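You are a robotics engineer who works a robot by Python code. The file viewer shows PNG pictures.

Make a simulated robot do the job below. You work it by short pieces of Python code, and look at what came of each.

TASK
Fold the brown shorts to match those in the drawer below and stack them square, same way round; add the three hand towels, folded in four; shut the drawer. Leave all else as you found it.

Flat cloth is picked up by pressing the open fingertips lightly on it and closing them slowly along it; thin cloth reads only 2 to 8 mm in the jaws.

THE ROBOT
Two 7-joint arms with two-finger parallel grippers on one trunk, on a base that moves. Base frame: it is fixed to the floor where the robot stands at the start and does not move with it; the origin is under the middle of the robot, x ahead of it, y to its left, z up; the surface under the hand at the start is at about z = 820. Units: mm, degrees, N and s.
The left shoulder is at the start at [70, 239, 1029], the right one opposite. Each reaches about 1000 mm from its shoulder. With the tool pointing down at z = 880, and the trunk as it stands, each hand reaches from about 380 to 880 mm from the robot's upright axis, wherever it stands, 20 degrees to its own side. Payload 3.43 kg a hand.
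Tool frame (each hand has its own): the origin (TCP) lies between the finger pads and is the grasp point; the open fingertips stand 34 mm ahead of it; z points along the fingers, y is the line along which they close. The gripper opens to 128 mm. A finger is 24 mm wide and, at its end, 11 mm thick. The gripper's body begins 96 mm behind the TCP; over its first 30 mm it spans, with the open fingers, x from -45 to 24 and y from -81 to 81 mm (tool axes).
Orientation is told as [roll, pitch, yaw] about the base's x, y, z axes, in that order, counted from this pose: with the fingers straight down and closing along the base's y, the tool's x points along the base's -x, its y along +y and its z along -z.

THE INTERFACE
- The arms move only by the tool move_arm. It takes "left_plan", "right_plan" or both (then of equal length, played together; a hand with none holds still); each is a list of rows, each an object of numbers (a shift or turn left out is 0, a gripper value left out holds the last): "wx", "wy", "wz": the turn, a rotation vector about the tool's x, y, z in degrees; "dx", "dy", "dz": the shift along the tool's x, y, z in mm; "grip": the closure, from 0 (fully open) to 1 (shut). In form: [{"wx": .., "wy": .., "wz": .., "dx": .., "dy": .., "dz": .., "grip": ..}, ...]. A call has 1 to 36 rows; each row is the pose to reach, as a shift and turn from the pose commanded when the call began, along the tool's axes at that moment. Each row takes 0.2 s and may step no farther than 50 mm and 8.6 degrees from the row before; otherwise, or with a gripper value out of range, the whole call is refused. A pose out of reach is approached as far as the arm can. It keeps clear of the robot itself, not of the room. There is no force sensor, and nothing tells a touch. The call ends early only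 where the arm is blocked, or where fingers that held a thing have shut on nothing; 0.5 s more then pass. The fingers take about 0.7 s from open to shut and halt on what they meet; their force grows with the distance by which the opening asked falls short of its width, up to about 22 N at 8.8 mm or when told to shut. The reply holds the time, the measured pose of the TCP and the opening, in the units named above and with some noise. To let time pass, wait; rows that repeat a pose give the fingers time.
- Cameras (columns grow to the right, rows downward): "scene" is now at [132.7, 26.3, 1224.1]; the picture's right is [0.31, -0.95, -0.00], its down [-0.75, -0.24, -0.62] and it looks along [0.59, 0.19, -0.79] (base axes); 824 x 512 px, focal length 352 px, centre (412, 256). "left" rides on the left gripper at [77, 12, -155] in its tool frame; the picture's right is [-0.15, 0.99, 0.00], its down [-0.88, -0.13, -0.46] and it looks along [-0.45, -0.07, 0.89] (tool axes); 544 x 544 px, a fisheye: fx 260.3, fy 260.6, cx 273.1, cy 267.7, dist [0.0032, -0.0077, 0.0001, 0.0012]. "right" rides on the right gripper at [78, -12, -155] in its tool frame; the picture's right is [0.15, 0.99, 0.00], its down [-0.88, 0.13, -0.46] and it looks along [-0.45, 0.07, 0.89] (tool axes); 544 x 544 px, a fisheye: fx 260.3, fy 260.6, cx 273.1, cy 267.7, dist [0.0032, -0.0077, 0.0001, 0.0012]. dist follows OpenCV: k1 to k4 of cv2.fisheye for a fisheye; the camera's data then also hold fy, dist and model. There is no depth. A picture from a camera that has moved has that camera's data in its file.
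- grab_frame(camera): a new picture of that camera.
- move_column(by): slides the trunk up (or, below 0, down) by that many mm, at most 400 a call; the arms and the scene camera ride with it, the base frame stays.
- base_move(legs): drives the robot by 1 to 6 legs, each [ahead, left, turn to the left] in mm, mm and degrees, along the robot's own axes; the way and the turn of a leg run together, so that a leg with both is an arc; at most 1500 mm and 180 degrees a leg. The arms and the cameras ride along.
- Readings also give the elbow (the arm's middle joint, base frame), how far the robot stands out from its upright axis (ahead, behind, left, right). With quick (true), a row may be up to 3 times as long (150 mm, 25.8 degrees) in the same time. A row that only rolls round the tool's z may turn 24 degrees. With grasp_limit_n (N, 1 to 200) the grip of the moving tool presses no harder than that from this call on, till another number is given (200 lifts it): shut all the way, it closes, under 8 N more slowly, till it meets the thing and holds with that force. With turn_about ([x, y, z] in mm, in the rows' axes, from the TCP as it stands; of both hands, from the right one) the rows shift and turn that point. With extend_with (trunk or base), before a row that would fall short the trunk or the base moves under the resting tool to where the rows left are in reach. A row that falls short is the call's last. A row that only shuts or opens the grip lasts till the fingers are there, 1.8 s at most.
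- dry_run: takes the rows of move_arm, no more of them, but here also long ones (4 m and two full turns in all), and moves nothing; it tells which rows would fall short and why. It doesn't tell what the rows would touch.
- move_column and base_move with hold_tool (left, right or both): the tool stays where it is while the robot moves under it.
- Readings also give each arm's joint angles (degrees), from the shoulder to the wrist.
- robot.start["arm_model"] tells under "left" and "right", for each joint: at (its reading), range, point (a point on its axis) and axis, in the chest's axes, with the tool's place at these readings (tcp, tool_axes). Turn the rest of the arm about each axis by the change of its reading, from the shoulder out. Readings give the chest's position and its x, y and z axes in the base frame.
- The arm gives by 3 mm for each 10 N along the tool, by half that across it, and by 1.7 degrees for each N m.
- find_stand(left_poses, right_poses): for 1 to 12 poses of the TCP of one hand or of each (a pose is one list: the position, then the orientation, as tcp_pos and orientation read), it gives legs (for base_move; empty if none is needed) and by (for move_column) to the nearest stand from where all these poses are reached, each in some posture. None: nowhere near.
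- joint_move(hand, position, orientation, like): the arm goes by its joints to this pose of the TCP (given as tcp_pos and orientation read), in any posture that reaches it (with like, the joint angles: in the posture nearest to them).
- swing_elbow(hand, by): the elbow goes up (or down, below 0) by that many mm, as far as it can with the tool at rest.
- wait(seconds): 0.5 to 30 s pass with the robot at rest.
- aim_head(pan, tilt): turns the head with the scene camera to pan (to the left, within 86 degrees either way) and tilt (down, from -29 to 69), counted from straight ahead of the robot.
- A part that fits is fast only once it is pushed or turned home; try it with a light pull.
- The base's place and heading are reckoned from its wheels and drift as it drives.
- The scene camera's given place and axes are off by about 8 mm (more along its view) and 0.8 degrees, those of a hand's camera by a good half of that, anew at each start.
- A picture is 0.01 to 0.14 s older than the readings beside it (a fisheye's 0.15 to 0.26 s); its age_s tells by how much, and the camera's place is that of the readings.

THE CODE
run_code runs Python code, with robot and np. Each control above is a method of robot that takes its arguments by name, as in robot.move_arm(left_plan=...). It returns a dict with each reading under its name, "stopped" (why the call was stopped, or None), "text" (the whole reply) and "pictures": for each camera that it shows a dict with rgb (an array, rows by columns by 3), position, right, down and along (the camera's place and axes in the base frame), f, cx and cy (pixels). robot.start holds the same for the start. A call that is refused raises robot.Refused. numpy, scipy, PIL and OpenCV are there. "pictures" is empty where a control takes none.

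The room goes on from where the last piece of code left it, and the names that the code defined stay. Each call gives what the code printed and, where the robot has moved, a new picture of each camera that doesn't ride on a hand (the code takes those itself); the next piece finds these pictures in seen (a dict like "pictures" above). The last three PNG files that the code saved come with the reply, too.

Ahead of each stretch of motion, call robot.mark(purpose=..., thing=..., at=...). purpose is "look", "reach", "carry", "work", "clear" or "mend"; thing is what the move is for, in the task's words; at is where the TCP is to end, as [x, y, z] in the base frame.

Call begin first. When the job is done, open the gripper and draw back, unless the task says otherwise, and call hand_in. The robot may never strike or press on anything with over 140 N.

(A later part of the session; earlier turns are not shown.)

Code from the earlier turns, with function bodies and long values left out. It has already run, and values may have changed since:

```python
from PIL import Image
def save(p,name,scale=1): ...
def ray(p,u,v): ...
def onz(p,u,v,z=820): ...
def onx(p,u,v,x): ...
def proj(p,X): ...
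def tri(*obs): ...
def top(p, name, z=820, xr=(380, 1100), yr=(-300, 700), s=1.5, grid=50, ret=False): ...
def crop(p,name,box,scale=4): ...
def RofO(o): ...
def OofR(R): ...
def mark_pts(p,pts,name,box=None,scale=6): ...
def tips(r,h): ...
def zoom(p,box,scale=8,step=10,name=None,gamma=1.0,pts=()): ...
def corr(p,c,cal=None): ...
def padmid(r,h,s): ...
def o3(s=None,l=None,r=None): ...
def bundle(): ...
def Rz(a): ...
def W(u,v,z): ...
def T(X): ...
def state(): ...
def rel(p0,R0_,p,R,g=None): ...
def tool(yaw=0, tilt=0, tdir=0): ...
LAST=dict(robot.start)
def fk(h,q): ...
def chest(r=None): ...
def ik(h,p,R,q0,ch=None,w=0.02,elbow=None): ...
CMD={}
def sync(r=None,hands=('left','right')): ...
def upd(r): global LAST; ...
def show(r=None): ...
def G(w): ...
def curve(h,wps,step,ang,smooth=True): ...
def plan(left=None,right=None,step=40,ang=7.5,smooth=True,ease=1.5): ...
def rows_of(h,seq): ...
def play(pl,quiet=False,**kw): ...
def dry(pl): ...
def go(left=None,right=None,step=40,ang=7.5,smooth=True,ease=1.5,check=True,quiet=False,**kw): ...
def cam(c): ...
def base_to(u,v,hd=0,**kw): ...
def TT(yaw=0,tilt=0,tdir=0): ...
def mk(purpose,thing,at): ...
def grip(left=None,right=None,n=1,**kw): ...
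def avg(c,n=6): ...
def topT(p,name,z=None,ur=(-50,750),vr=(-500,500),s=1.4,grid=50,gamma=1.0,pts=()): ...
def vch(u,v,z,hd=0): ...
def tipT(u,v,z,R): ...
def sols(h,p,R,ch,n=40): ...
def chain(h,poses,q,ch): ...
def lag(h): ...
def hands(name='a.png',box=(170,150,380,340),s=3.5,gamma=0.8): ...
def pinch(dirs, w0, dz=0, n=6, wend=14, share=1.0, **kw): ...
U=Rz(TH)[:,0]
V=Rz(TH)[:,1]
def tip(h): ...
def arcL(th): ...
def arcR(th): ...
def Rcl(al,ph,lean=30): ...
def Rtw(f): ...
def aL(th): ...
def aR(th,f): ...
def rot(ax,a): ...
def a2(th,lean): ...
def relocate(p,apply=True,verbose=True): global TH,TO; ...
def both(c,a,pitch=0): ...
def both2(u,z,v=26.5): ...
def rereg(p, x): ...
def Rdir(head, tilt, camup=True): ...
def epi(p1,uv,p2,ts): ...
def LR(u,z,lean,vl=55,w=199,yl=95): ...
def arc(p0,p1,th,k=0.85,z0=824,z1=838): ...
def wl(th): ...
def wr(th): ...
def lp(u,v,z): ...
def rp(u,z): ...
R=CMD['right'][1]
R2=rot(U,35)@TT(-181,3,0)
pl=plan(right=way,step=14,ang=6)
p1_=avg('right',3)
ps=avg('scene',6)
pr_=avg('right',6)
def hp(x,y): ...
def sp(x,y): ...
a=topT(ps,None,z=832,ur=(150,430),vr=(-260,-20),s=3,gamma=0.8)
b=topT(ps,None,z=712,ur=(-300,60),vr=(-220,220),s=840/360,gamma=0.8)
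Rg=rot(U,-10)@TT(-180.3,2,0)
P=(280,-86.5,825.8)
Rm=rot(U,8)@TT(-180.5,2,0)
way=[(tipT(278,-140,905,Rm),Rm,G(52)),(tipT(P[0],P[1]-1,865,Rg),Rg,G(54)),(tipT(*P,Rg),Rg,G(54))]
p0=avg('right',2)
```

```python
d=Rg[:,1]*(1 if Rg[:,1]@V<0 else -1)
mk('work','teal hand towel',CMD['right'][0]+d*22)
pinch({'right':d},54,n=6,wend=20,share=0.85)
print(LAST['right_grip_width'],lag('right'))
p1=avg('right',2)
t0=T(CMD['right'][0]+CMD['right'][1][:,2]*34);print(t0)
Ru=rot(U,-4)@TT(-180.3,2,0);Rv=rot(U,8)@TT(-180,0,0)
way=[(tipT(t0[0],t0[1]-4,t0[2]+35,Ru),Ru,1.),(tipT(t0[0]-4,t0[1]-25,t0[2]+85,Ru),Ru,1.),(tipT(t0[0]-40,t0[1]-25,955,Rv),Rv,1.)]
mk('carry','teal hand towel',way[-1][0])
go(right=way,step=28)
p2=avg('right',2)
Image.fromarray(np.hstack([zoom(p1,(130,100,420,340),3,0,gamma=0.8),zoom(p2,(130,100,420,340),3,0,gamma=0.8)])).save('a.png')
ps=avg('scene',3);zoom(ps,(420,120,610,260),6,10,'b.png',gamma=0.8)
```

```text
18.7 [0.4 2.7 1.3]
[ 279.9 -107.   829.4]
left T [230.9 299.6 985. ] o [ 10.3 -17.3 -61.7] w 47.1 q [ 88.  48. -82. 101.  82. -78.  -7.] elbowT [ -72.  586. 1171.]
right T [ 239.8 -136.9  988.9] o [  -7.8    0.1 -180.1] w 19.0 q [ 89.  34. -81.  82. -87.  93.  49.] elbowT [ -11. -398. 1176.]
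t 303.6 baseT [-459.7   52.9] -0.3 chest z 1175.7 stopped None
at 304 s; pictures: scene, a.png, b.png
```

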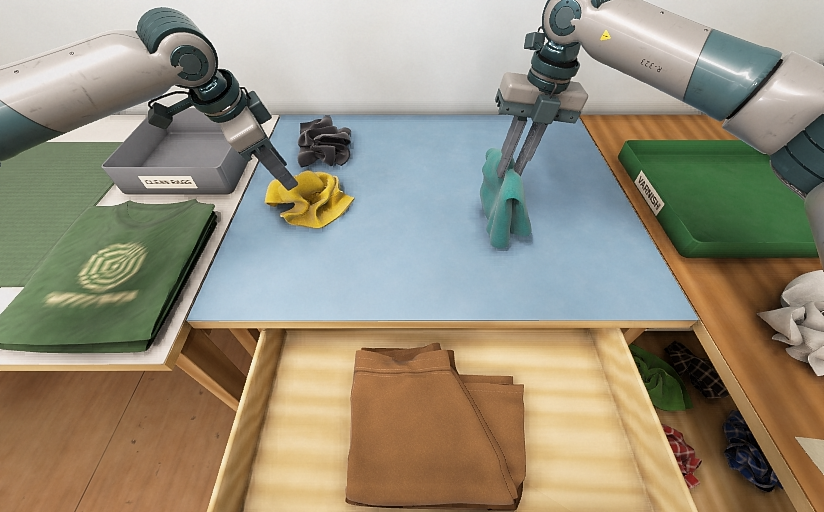

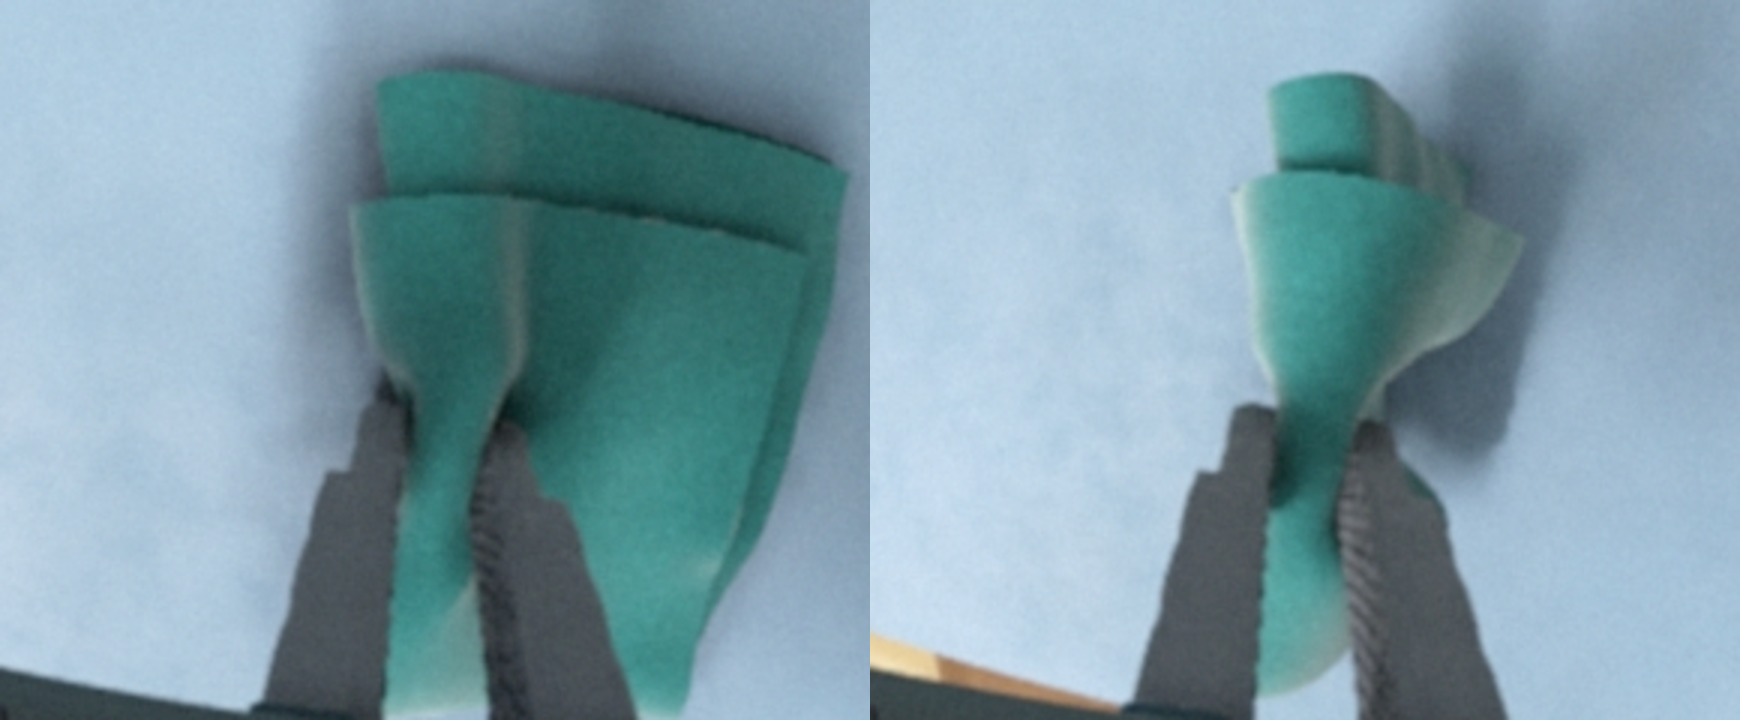

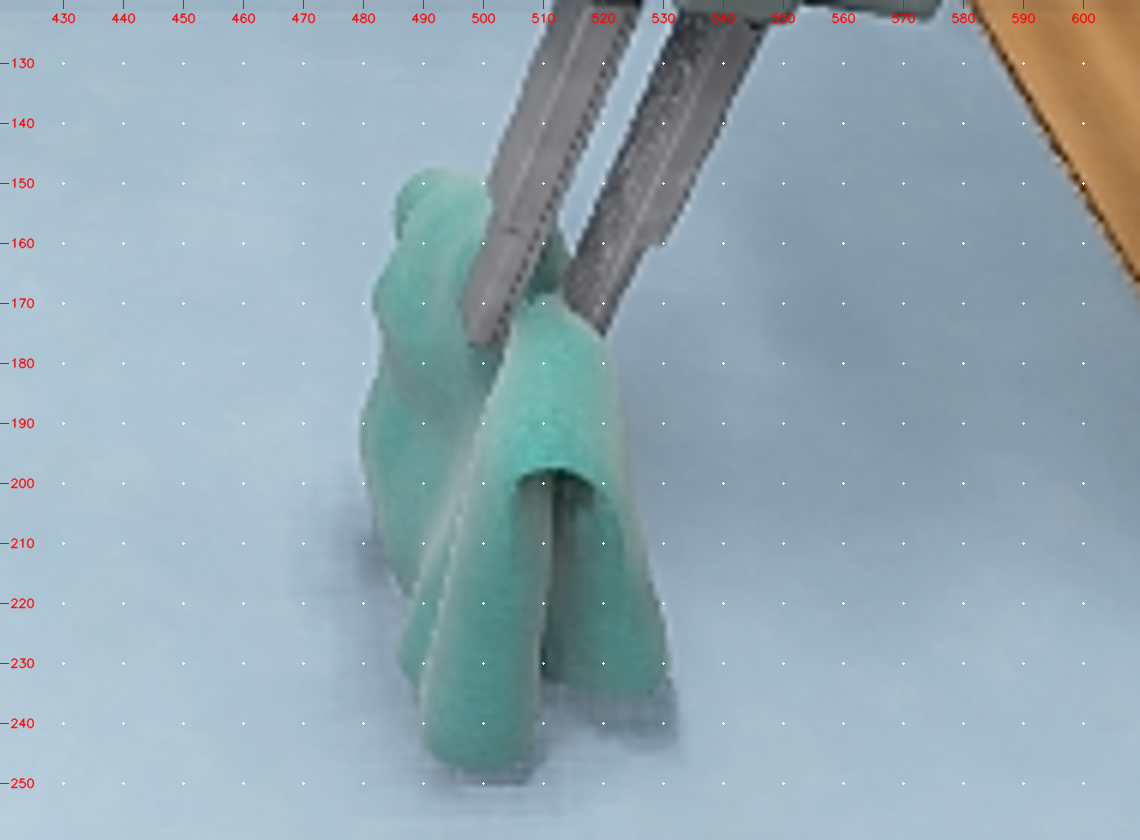

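```python
def RL(ln,back=0,yaw=-180): return rot(U,ln)@rot(V,back)@TT(yaw,0,0)
def wp(u,v,z,ln,back=0,g=1.,yaw=-180): R=RL(ln,back,yaw);return (tipT(u,v,z,R),R,g)
carry=[wp(60,40,965,8,0),wp(-110,135,955,10,5),wp(-152,145,900,18,9),wp(-155,142,850,28,9)]
lay=[wp(-157,125,812,38,7),wp(-159,92,770,46,3),wp(-159,58,738,50,0)]
print(dry(plan(right=carry)),dry(plan(right=carry+lay,step=60,ang=8)))
```

```text
True True
at 304 s; pictures: scene
```

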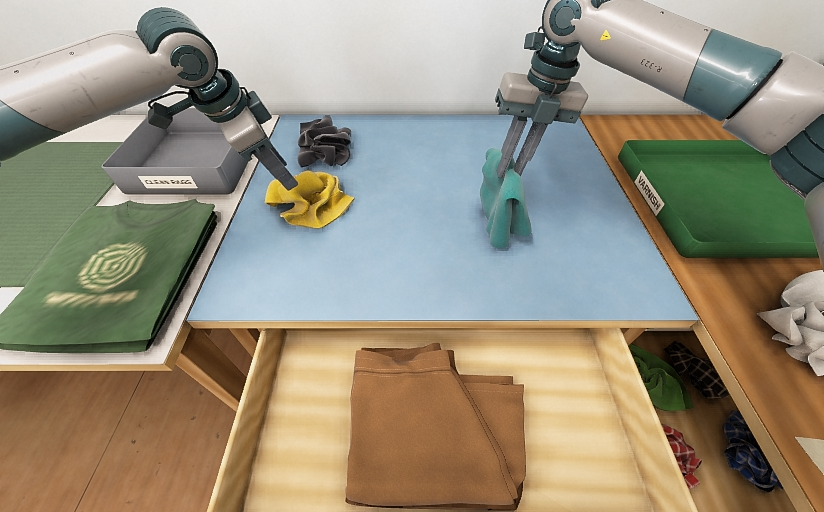

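```python
mk('carry','teal hand towel',lay[-1][0])
go(right=carry,step=38)
pr_=avg('right',3);ps=avg('scene',3)
zoom(pr_,(40,40,510,380),2.6,20,'a.png',gamma=0.8)
Image.fromarray(np.asarray(ps['rgb']).astype(np.uint8)).resize((1648,1024),Image.BICUBIC).save('s.png')
```

```text
left T [230.9 300.6 984.7] o [ 10.3 -17.3 -61.6] w 47.1 q [ 88.  48. -82. 100.  82. -78.  -7.] elbowT [ -72.  586. 1171.]
right T [-149.8  126.5  879.4] o [ -28.3   -7.8 -175.6] w 19.2 q [  69.   19.  -88.  138. -111.   72.  114.] elbowT [   4. -295. 1031.]
t 307.7 baseT [-459.7   52.9] -0.2 chest z 1176.0 stopped None
at 308 s; pictures: scene, a.png, s.png
```

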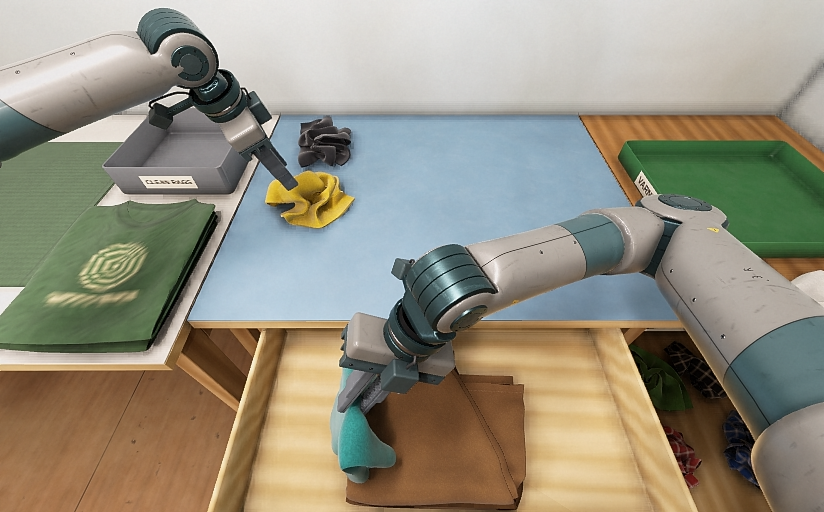

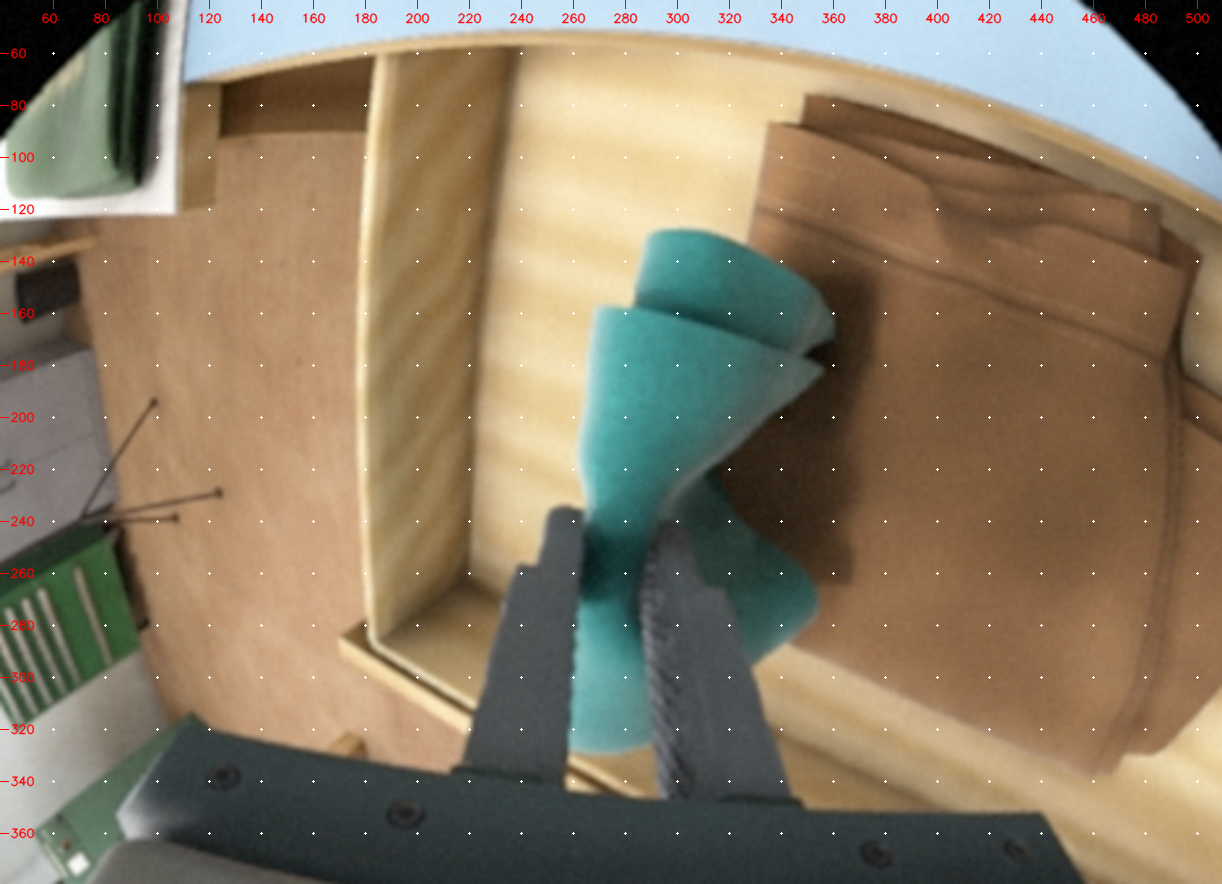

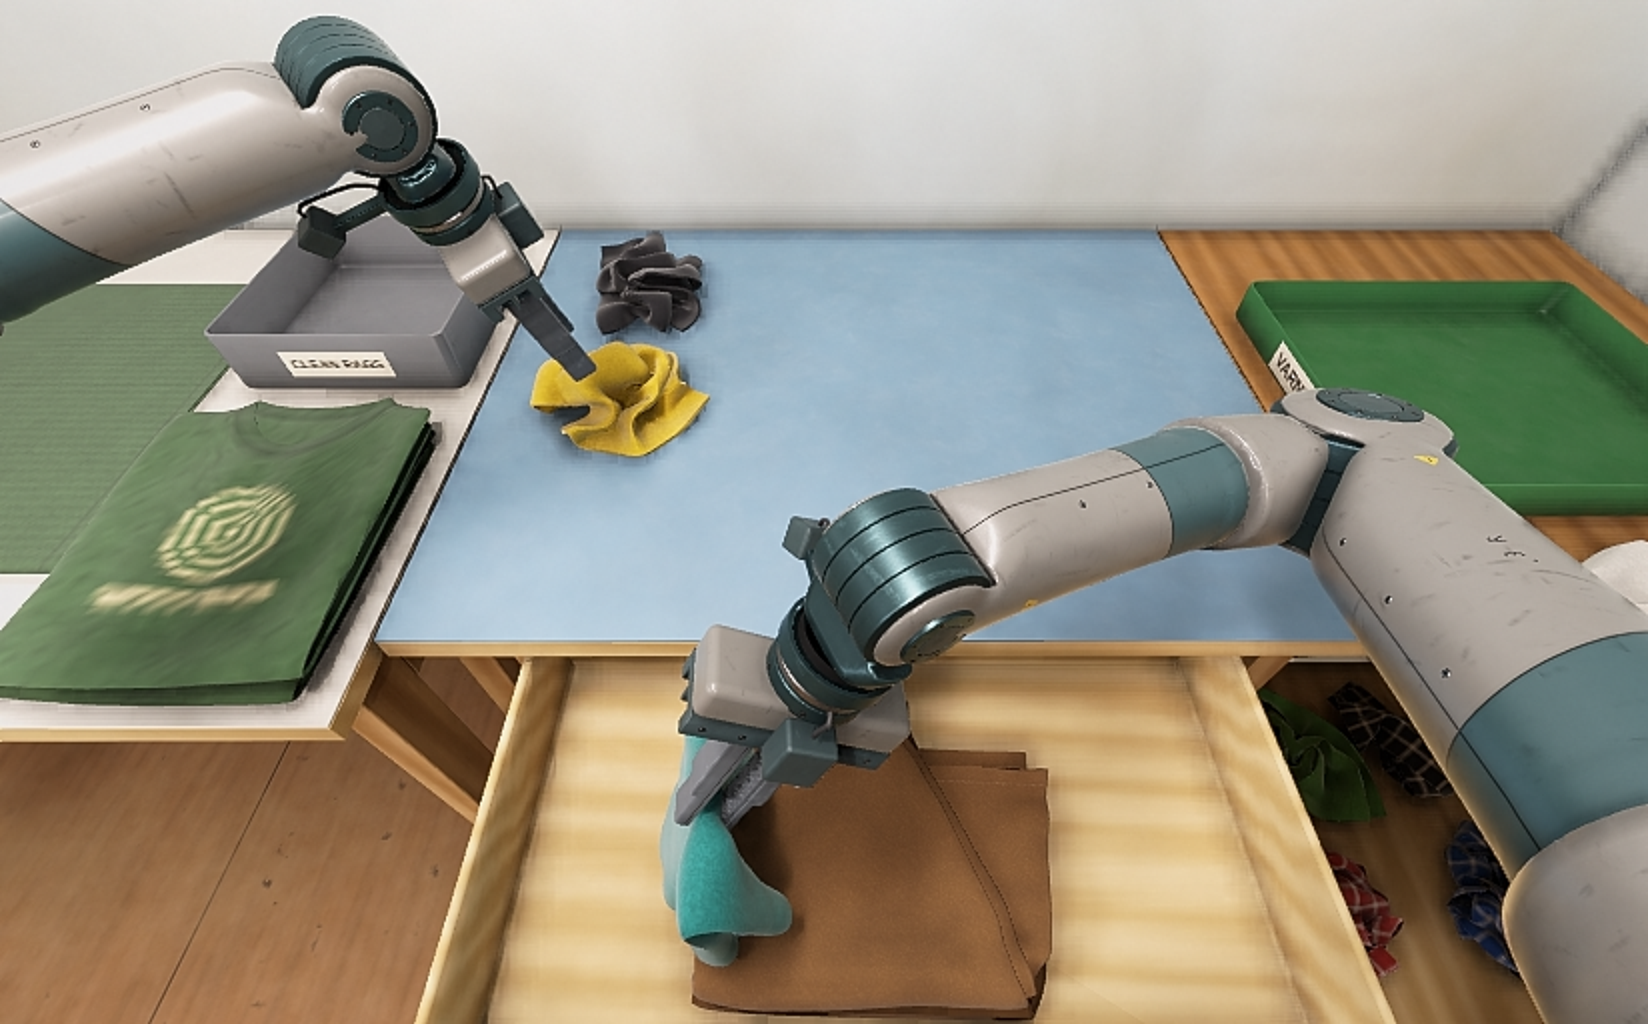

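```python
X,e=tri((ps,395,457),(pr_,353,272));print('tail near',T(X),e)
for nm,q,h in [('seam/wb',(-50,-24),(489,178)),('wb left',(-50,164),(331,119)),('wb far left',(-7,164),(335,87)),('wb far right',(-6,-18),(492,143)),('front right',(-258,-106),(465,336))]:
    uv=proj(ps,W(q[0],q[1],712));X,e=tri((ps,*uv),(pr_,*h));print(nm,T(X),e)
for z in (740,760,780):
    print(z,T(onz(pr_,356,182,z)),T(onz(pr_,360,165,z)),'left half near tail',T(onz(ps,357,481,z)))
```

```text
tail near [-204.1   80.6  754.2] [1.5, 1.5]
seam/wb [-50.9 -24.  714.9] [0.4, 0.4]
wb left [-51.8 162.3 715.3] [1.2, 1.2]
wb far left [-15.1 160.6 728.7] [0.6, 0.6]
wb far right [-13.9 -14.1 725.6] [2.7, 2.7]
front right [-256.1 -110.6  701.5] [2.2, 2.2]
740 [-109.1  112.1  740. ] [-90.3 112.8 740. ] left half near tail [-233.9  137.   740. ]
760 [-104.4  109.1  760. ] [-87.  109.8 760. ] left half near tail [-236.4  134.3  760. ]
780 [-99.7 106.2 780. ] [-83.7 106.8 780. ] left half near tail [-238.9  131.7  780. ]
at 308 s; pictures: none, as the robot has not moved
```

```python
lay=[wp(-156,185,842,42,8),wp(-157,188,818,47,7),wp(-157,155,806,48,7),wp(-158,120,792,49,5),wp(-159,88,766,50,2),wp(-159,64,742,50,0)]
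mk('carry','teal hand towel',lay[-1][0])
go(right=lay,step=20,ang=6)
pr_=avg('right',3);ps=avg('scene',3)
zoom(pr_,(40,40,510,380),2.6,20,'a.png',gamma=0.8)
zoom(ps,(300,330,560,512),5,20,'b.png',gamma=0.8)
```

```text
left T [231.  299.5 984.9] o [ 10.3 -17.3 -61.6] w 47.1 q [ 88.  48. -82. 100.  82. -78.  -7.] elbowT [ -72.  586. 1172.]
right T [-159.2   38.1  764. ] o [ -49.9   -0.2 -180. ] w 18.2 q [  44.   47.  -94.  138. -142.   39.   94.] elbowT [-171. -479.  948.]
t 311.1 baseT [-459.7   52.9] -0.3 chest z 1177.3 stopped None
at 311 s; pictures: scene, a.png, b.png
```

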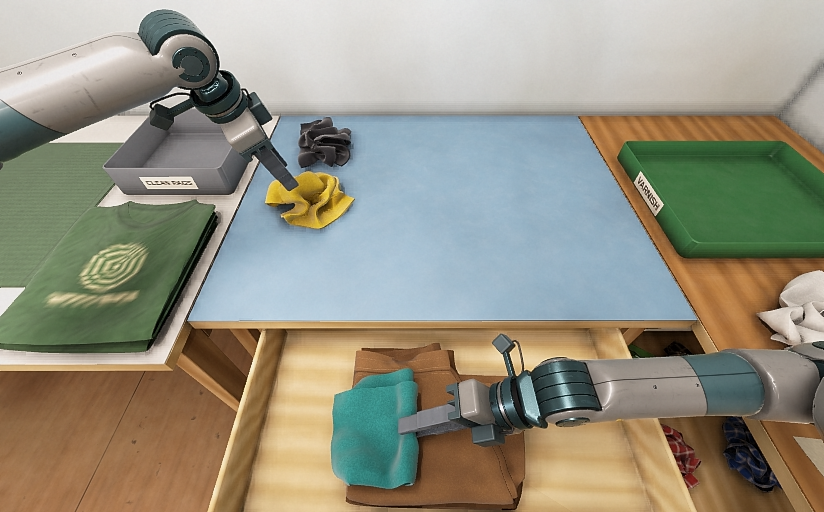

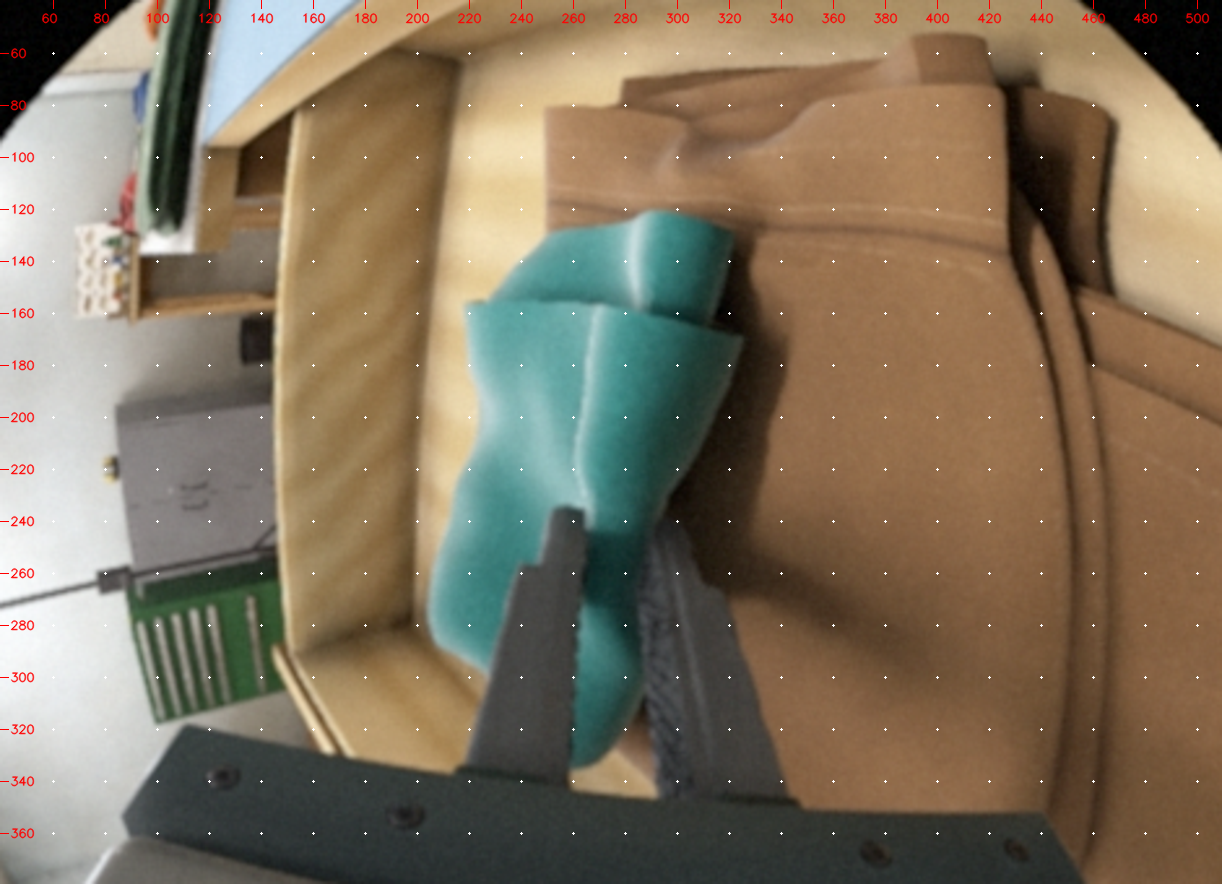

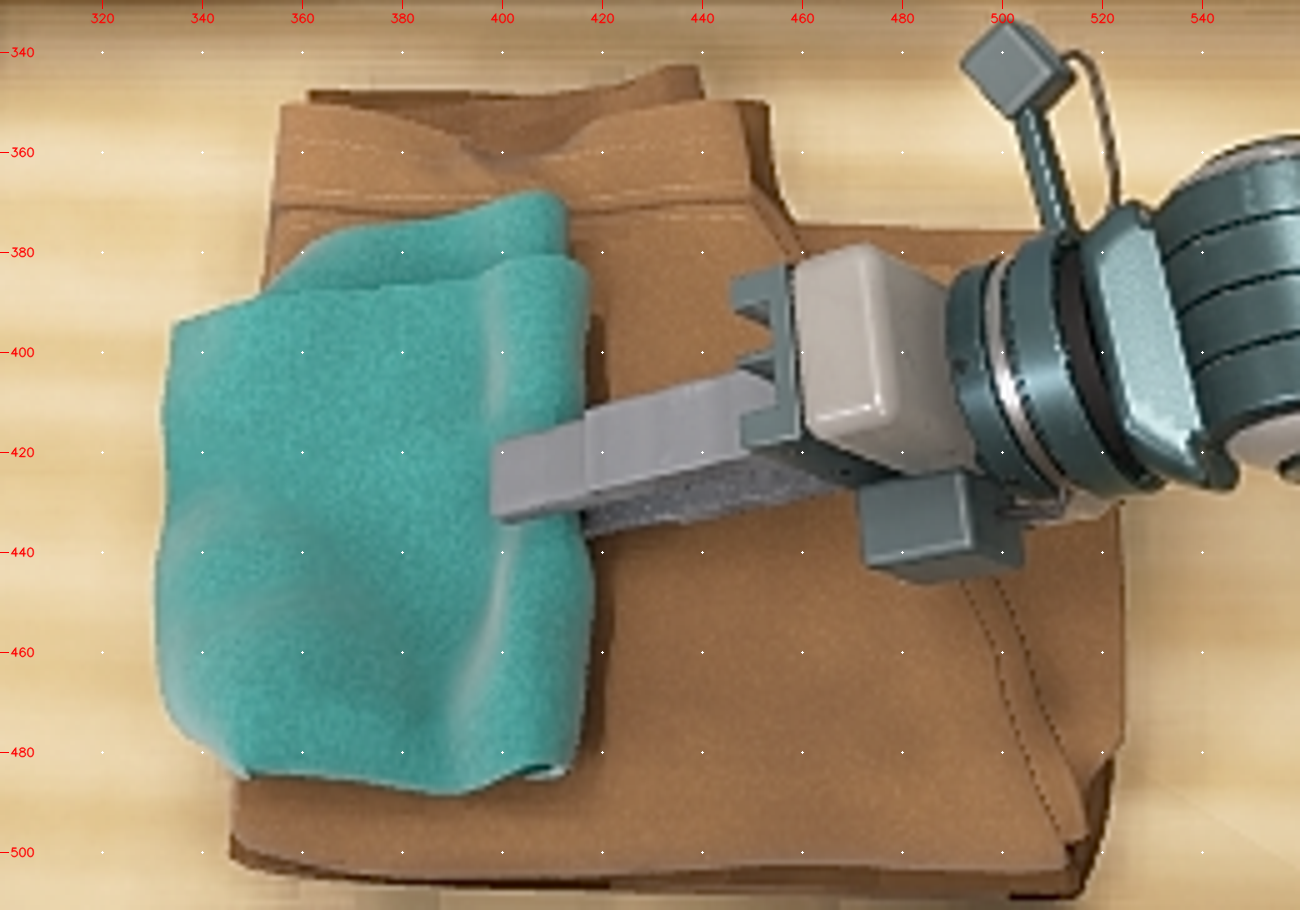

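```python
w=[wp(-159,44,746,50,0),wp(-159,24,742,50,0)]
mk('carry','teal hand towel',w[-1][0])
go(right=w,step=12,ang=6)
pr_=avg('right',3);ps=avg('scene',3)
zoom(pr_,(40,40,510,380),2.6,20,'a.png',gamma=0.8)
zoom(ps,(300,330,560,512),5,20,'b.png',gamma=0.8)
```

```text
left T [230.8 299.4 984.9] o [ 10.3 -17.3 -61.6] w 47.1 q [ 88.  48. -82. 100.  82. -78.  -7.] elbowT [ -72.  586. 1172.]
right T [-159.    -2.2  764.4] o [ -49.9   -0.3 -180. ] w 18.2 q [  46.   54.  -96.  138. -138.   34.   88.] elbowT [-188. -514.  981.]
t 312.6 baseT [-459.7   52.9] -0.2 chest z 1177.3 stopped None
at 314 s; pictures: scene, a.png, b.png
```

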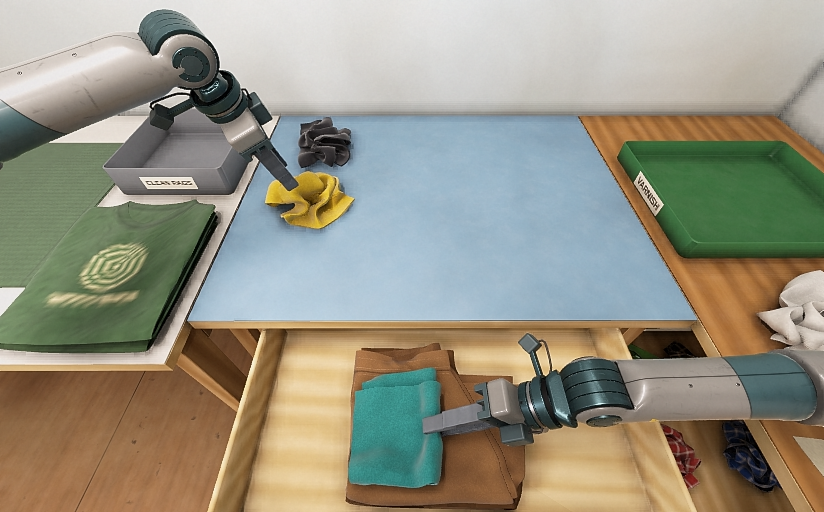

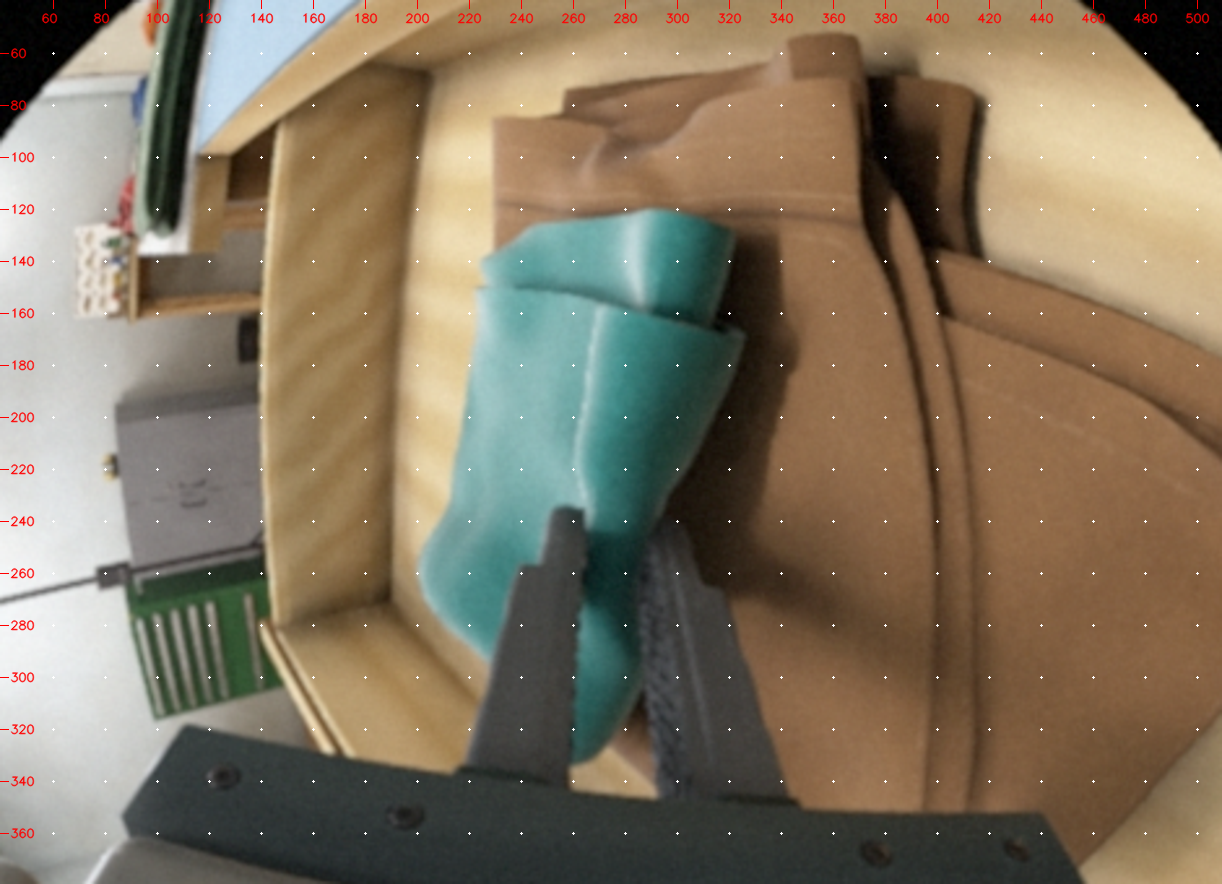

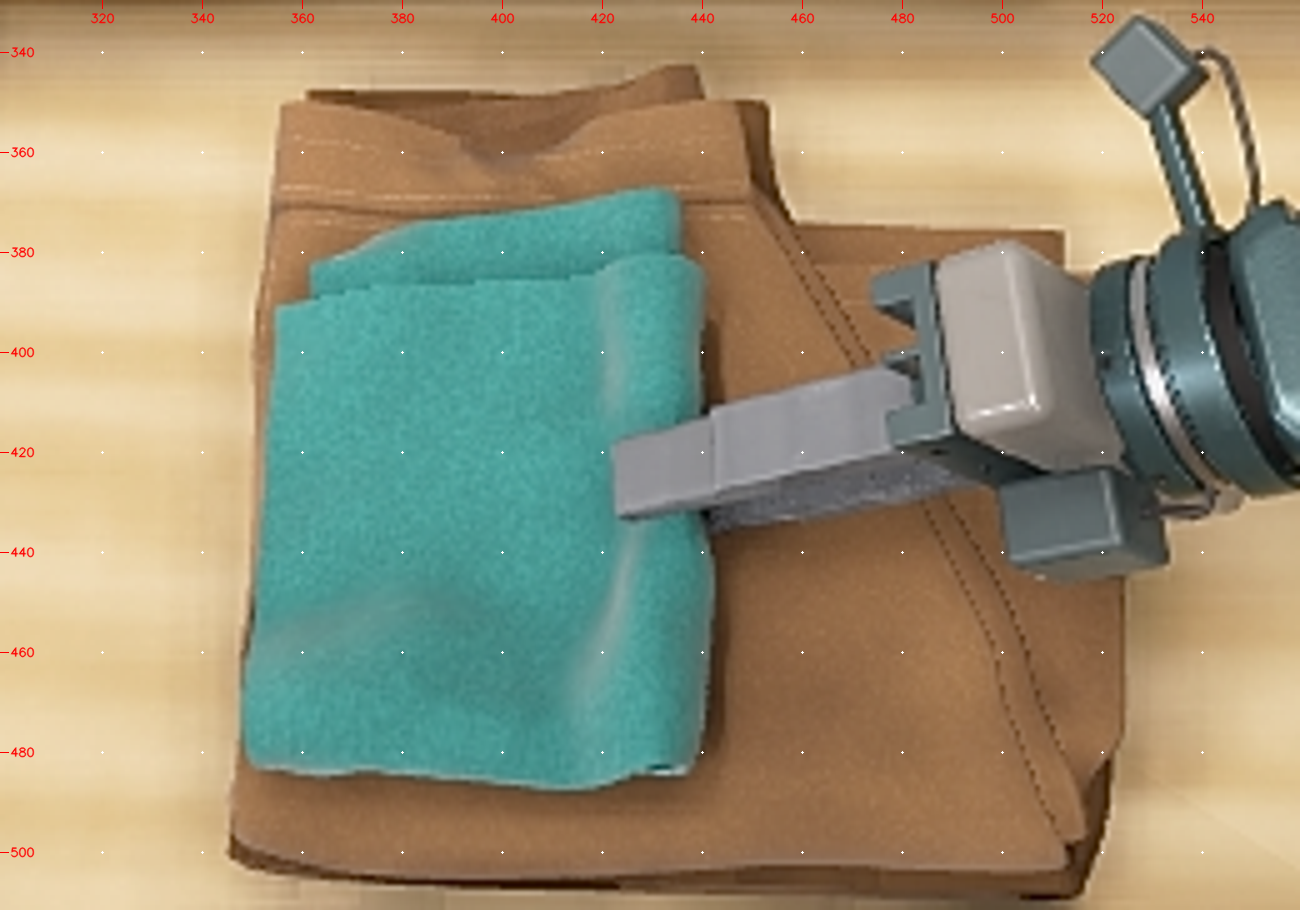

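```python
R=CMD['right'][1]
way=[wp(-159,22,744,50,0,G(34)),wp(-159,10,748,50,0,G(44)),wp(-159,-30,762,50,0,G(48)),wp(-150,-65,800,46,2,G(48))]
mk('clear','teal hand towel',way[-1][0])
pl=plan(right=way,step=14,ang=6)
pl['right']=[(CMD['right'][0],R,G(28))]+pl['right']
print(dry(pl));play(pl)
pr_=avg('right',3);ps=avg('scene',3)
zoom(pr_,(40,40,510,380),2.6,20,'a.png',gamma=0.8)
zoom(ps,(300,330,560,512),5,20,'b.png',gamma=0.8)
```

```text
True
left T [230.8 299.  985. ] o [ 10.3 -17.2 -61.7] w 47.1 q [ 88.  48. -82. 100.  82. -78.  -7.] elbowT [ -72.  586. 1172.]
right T [-148.   -88.8  823.8] o [ -46.3   -1.3 -178.4] w 48.4 q [  64.   68. -105.  143. -111.   31.   70.] elbowT [-219. -573. 1089.]
t 317.8 baseT [-459.7   52.9] -0.3 chest z 1177.9 stopped None
at 318 s; pictures: scene, a.png, b.png
```

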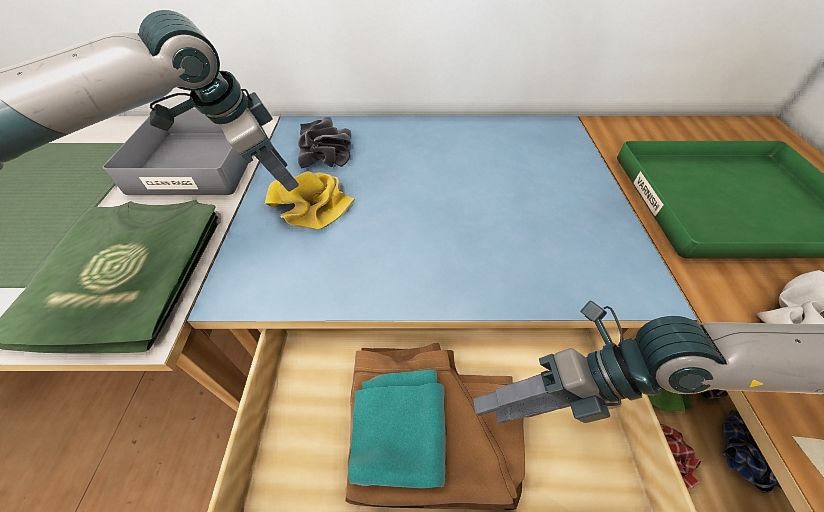

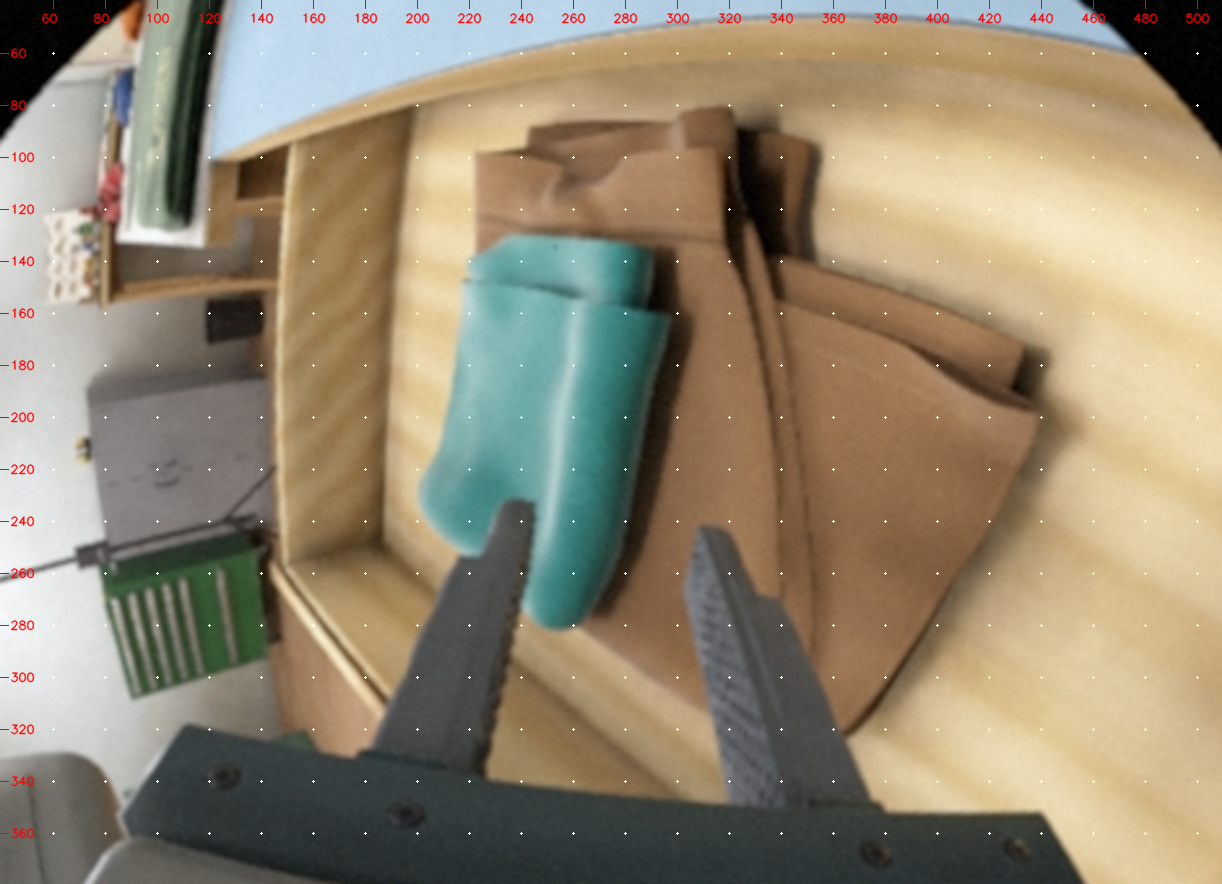

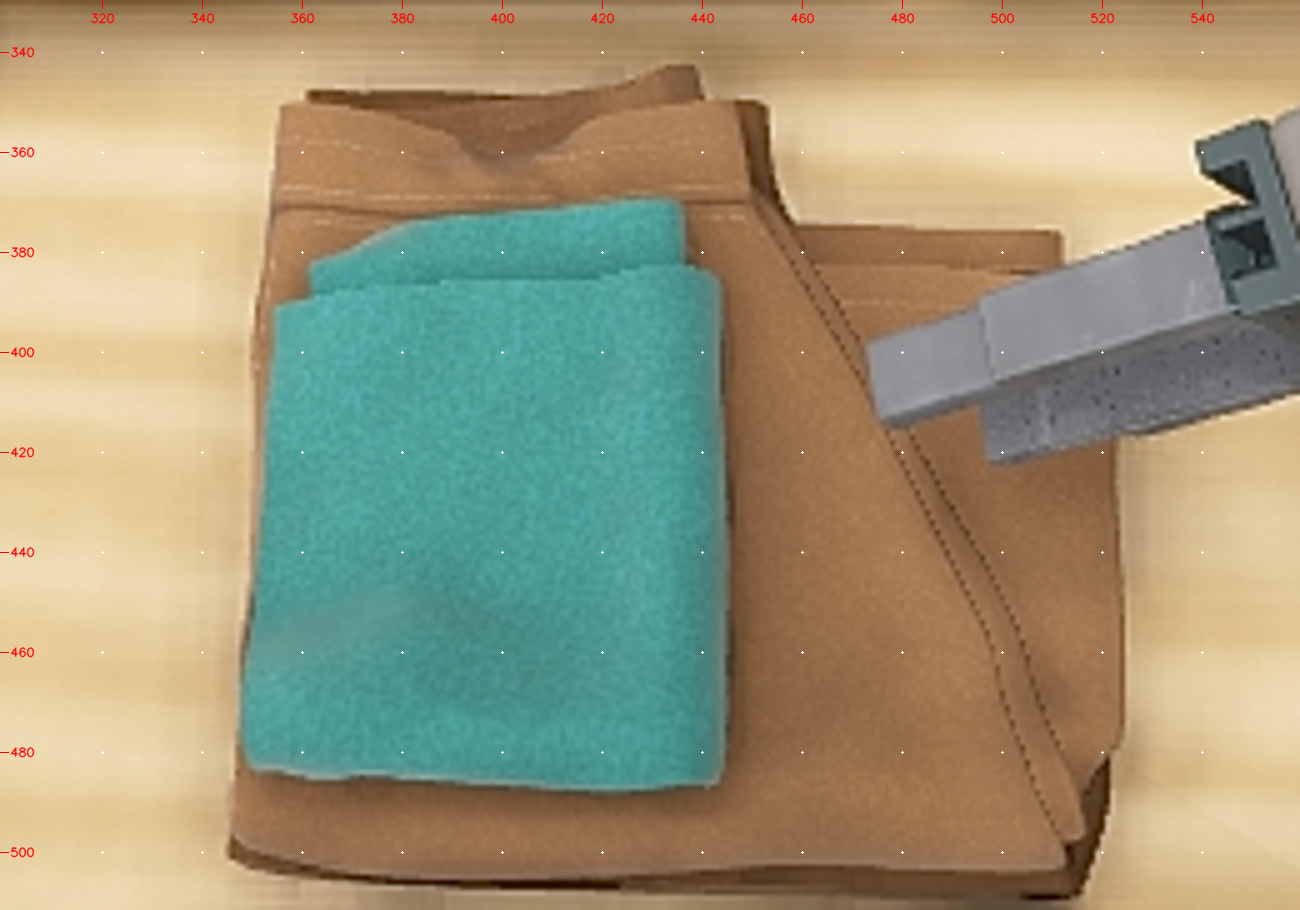

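```python
ps=avg('scene',6);pr_=avg('right',6)
zoom(pr_,(190,115,310,295),7,10,'a.png',gamma=0.8)
zoom(ps,(335,355,460,500),8,10,'b.png',gamma=0.8)
for nm,s_,r_ in [('top far-left',(354,390.5),(218,147)),('inner far-left',(361,382),(220,139.5)),('top near-left',(348.5,482),(202,232)),('spine far outer',(443.5,386),(297,161)),('spine far inner',(436,371),(290,137)),('spine near',(443,485),(258,281))]:
    X,e=tri((ps,*s_),(pr_,*r_));print(nm,T(X),e)
```

```text
top far-left [-90.3 158.4 719.4] [0.7, 0.7]
inner far-left [-77.4 145.9 725.6] [1.2, 1.2]
top near-left [-231.5  151.8  738.6] [4.2, 4.2]
spine far outer [-85.1  -6.8 725.9] [1.0, 1.0]
spine far inner [-59.7   5.7 730.1] [2.2, 2.2]
spine near [-238.8    5.6  742.3] [1.3, 1.3]
at 318 s; pictures: a.png, b.png
```

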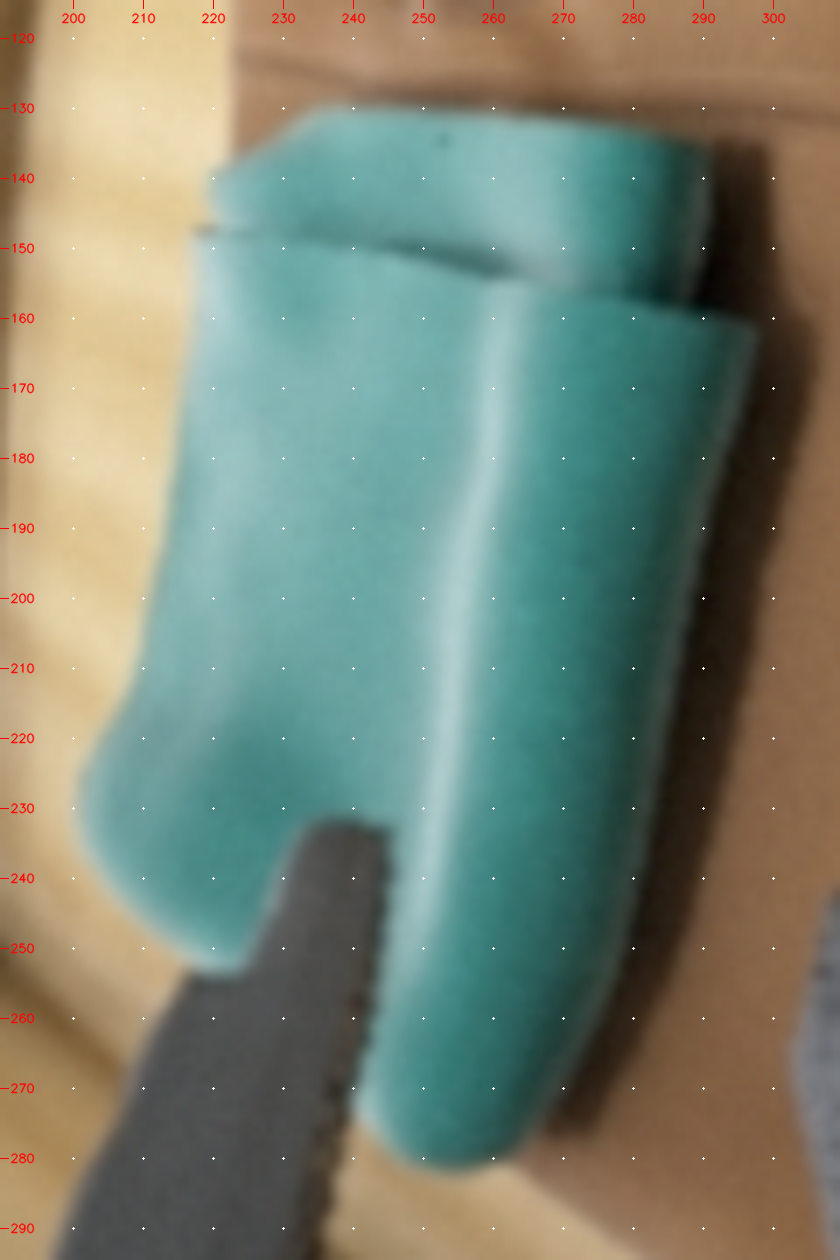

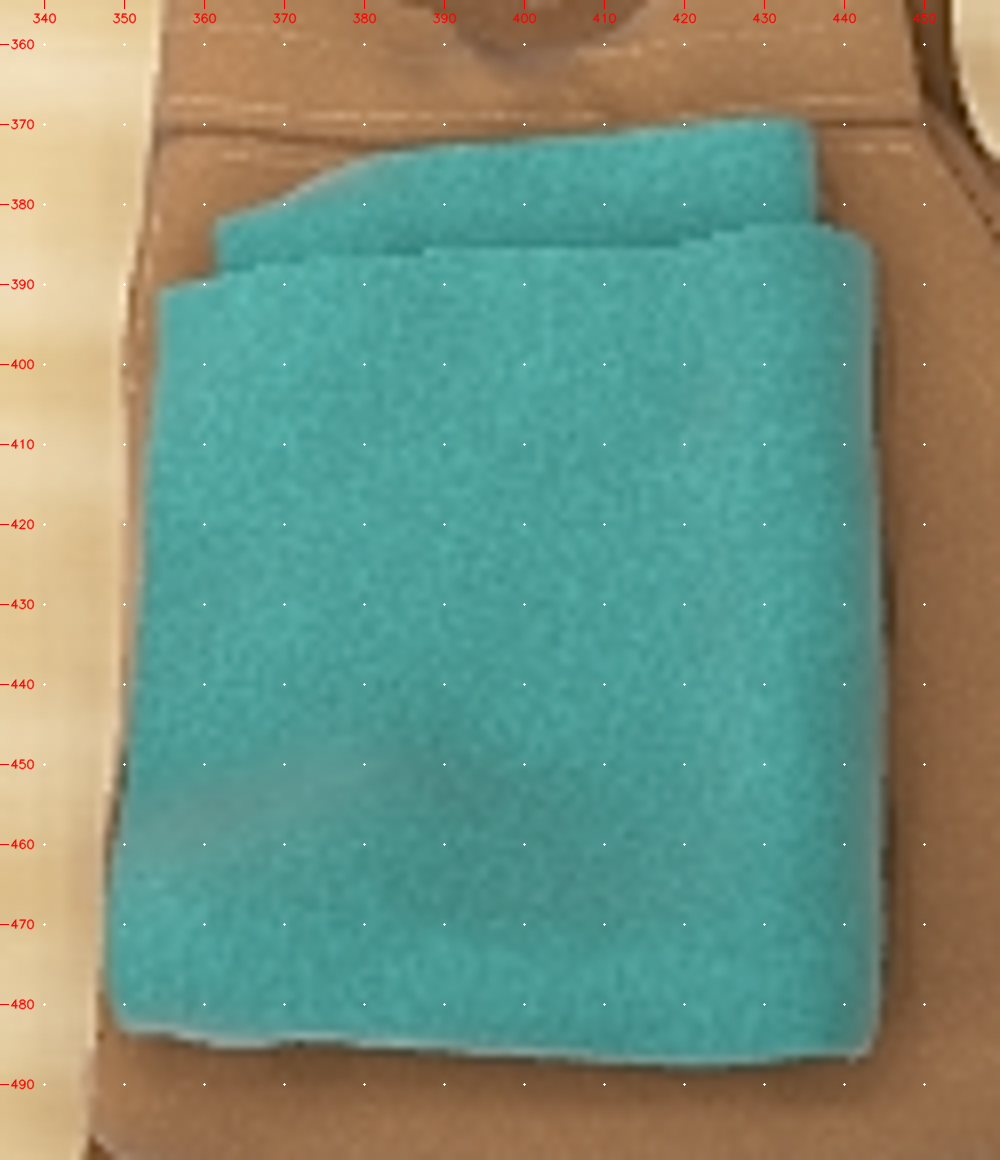

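```python
way=[wp(-150,-20,815,22,3,G(58)),wp(-150,22,790,0,2,G(63)),wp(-150,23,752,-4,0,G(63))]
dn=[wp(-150,23,719,-4,0,G(63))]
print(dry(plan(right=way+dn)))
mk('mend','teal hand towel',dn[-1][0])
go(right=way,step=30)
pr_=avg('right',3);ps=avg('scene',3)
zoom(pr_,(100,60,450,380),3,20,'a.png',gamma=0.8,pts=[W(u,v,725) for u in (-200,-150,-100) for v in(-8,55)])
```

```text
DRY: right hand would fall short: row 1, 2, 3, 4, 5, 6, 7, 8, 9, 10 (row 1: joint 4 at its end (1 is at the shoulder); short by 4.0 mm and 1.0 degrees; another posture of the arm reaches the last pose; with extend_with the robot looks for a place from which the rows are in reach)
False
DRY: right hand would fall short: row 1, 2, 3, 4, 5, 6, 7, 8, 9 (row 1: joint 4 at its end (1 is at the shoulder); short by 5.0 mm and 2.0 degrees; another posture of the arm reaches the last pose; with extend_with the robot looks for a place from which the rows are in reach)
Traceback (most recent call last):
  File "code108", line 6, in <module>
    go(right=way,step=30)
    ~~^^^^^^^^^^^^^^^^^^^
  File "code10", line 84, in go
    if check and not dry(pl): raise RuntimeError('out of reach')
                              ^^^^^^^^^^^^^^^^^^^^^^^^^^^^^^^^^^
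RuntimeError: out of reach
at 318 s; pictures: scene
```

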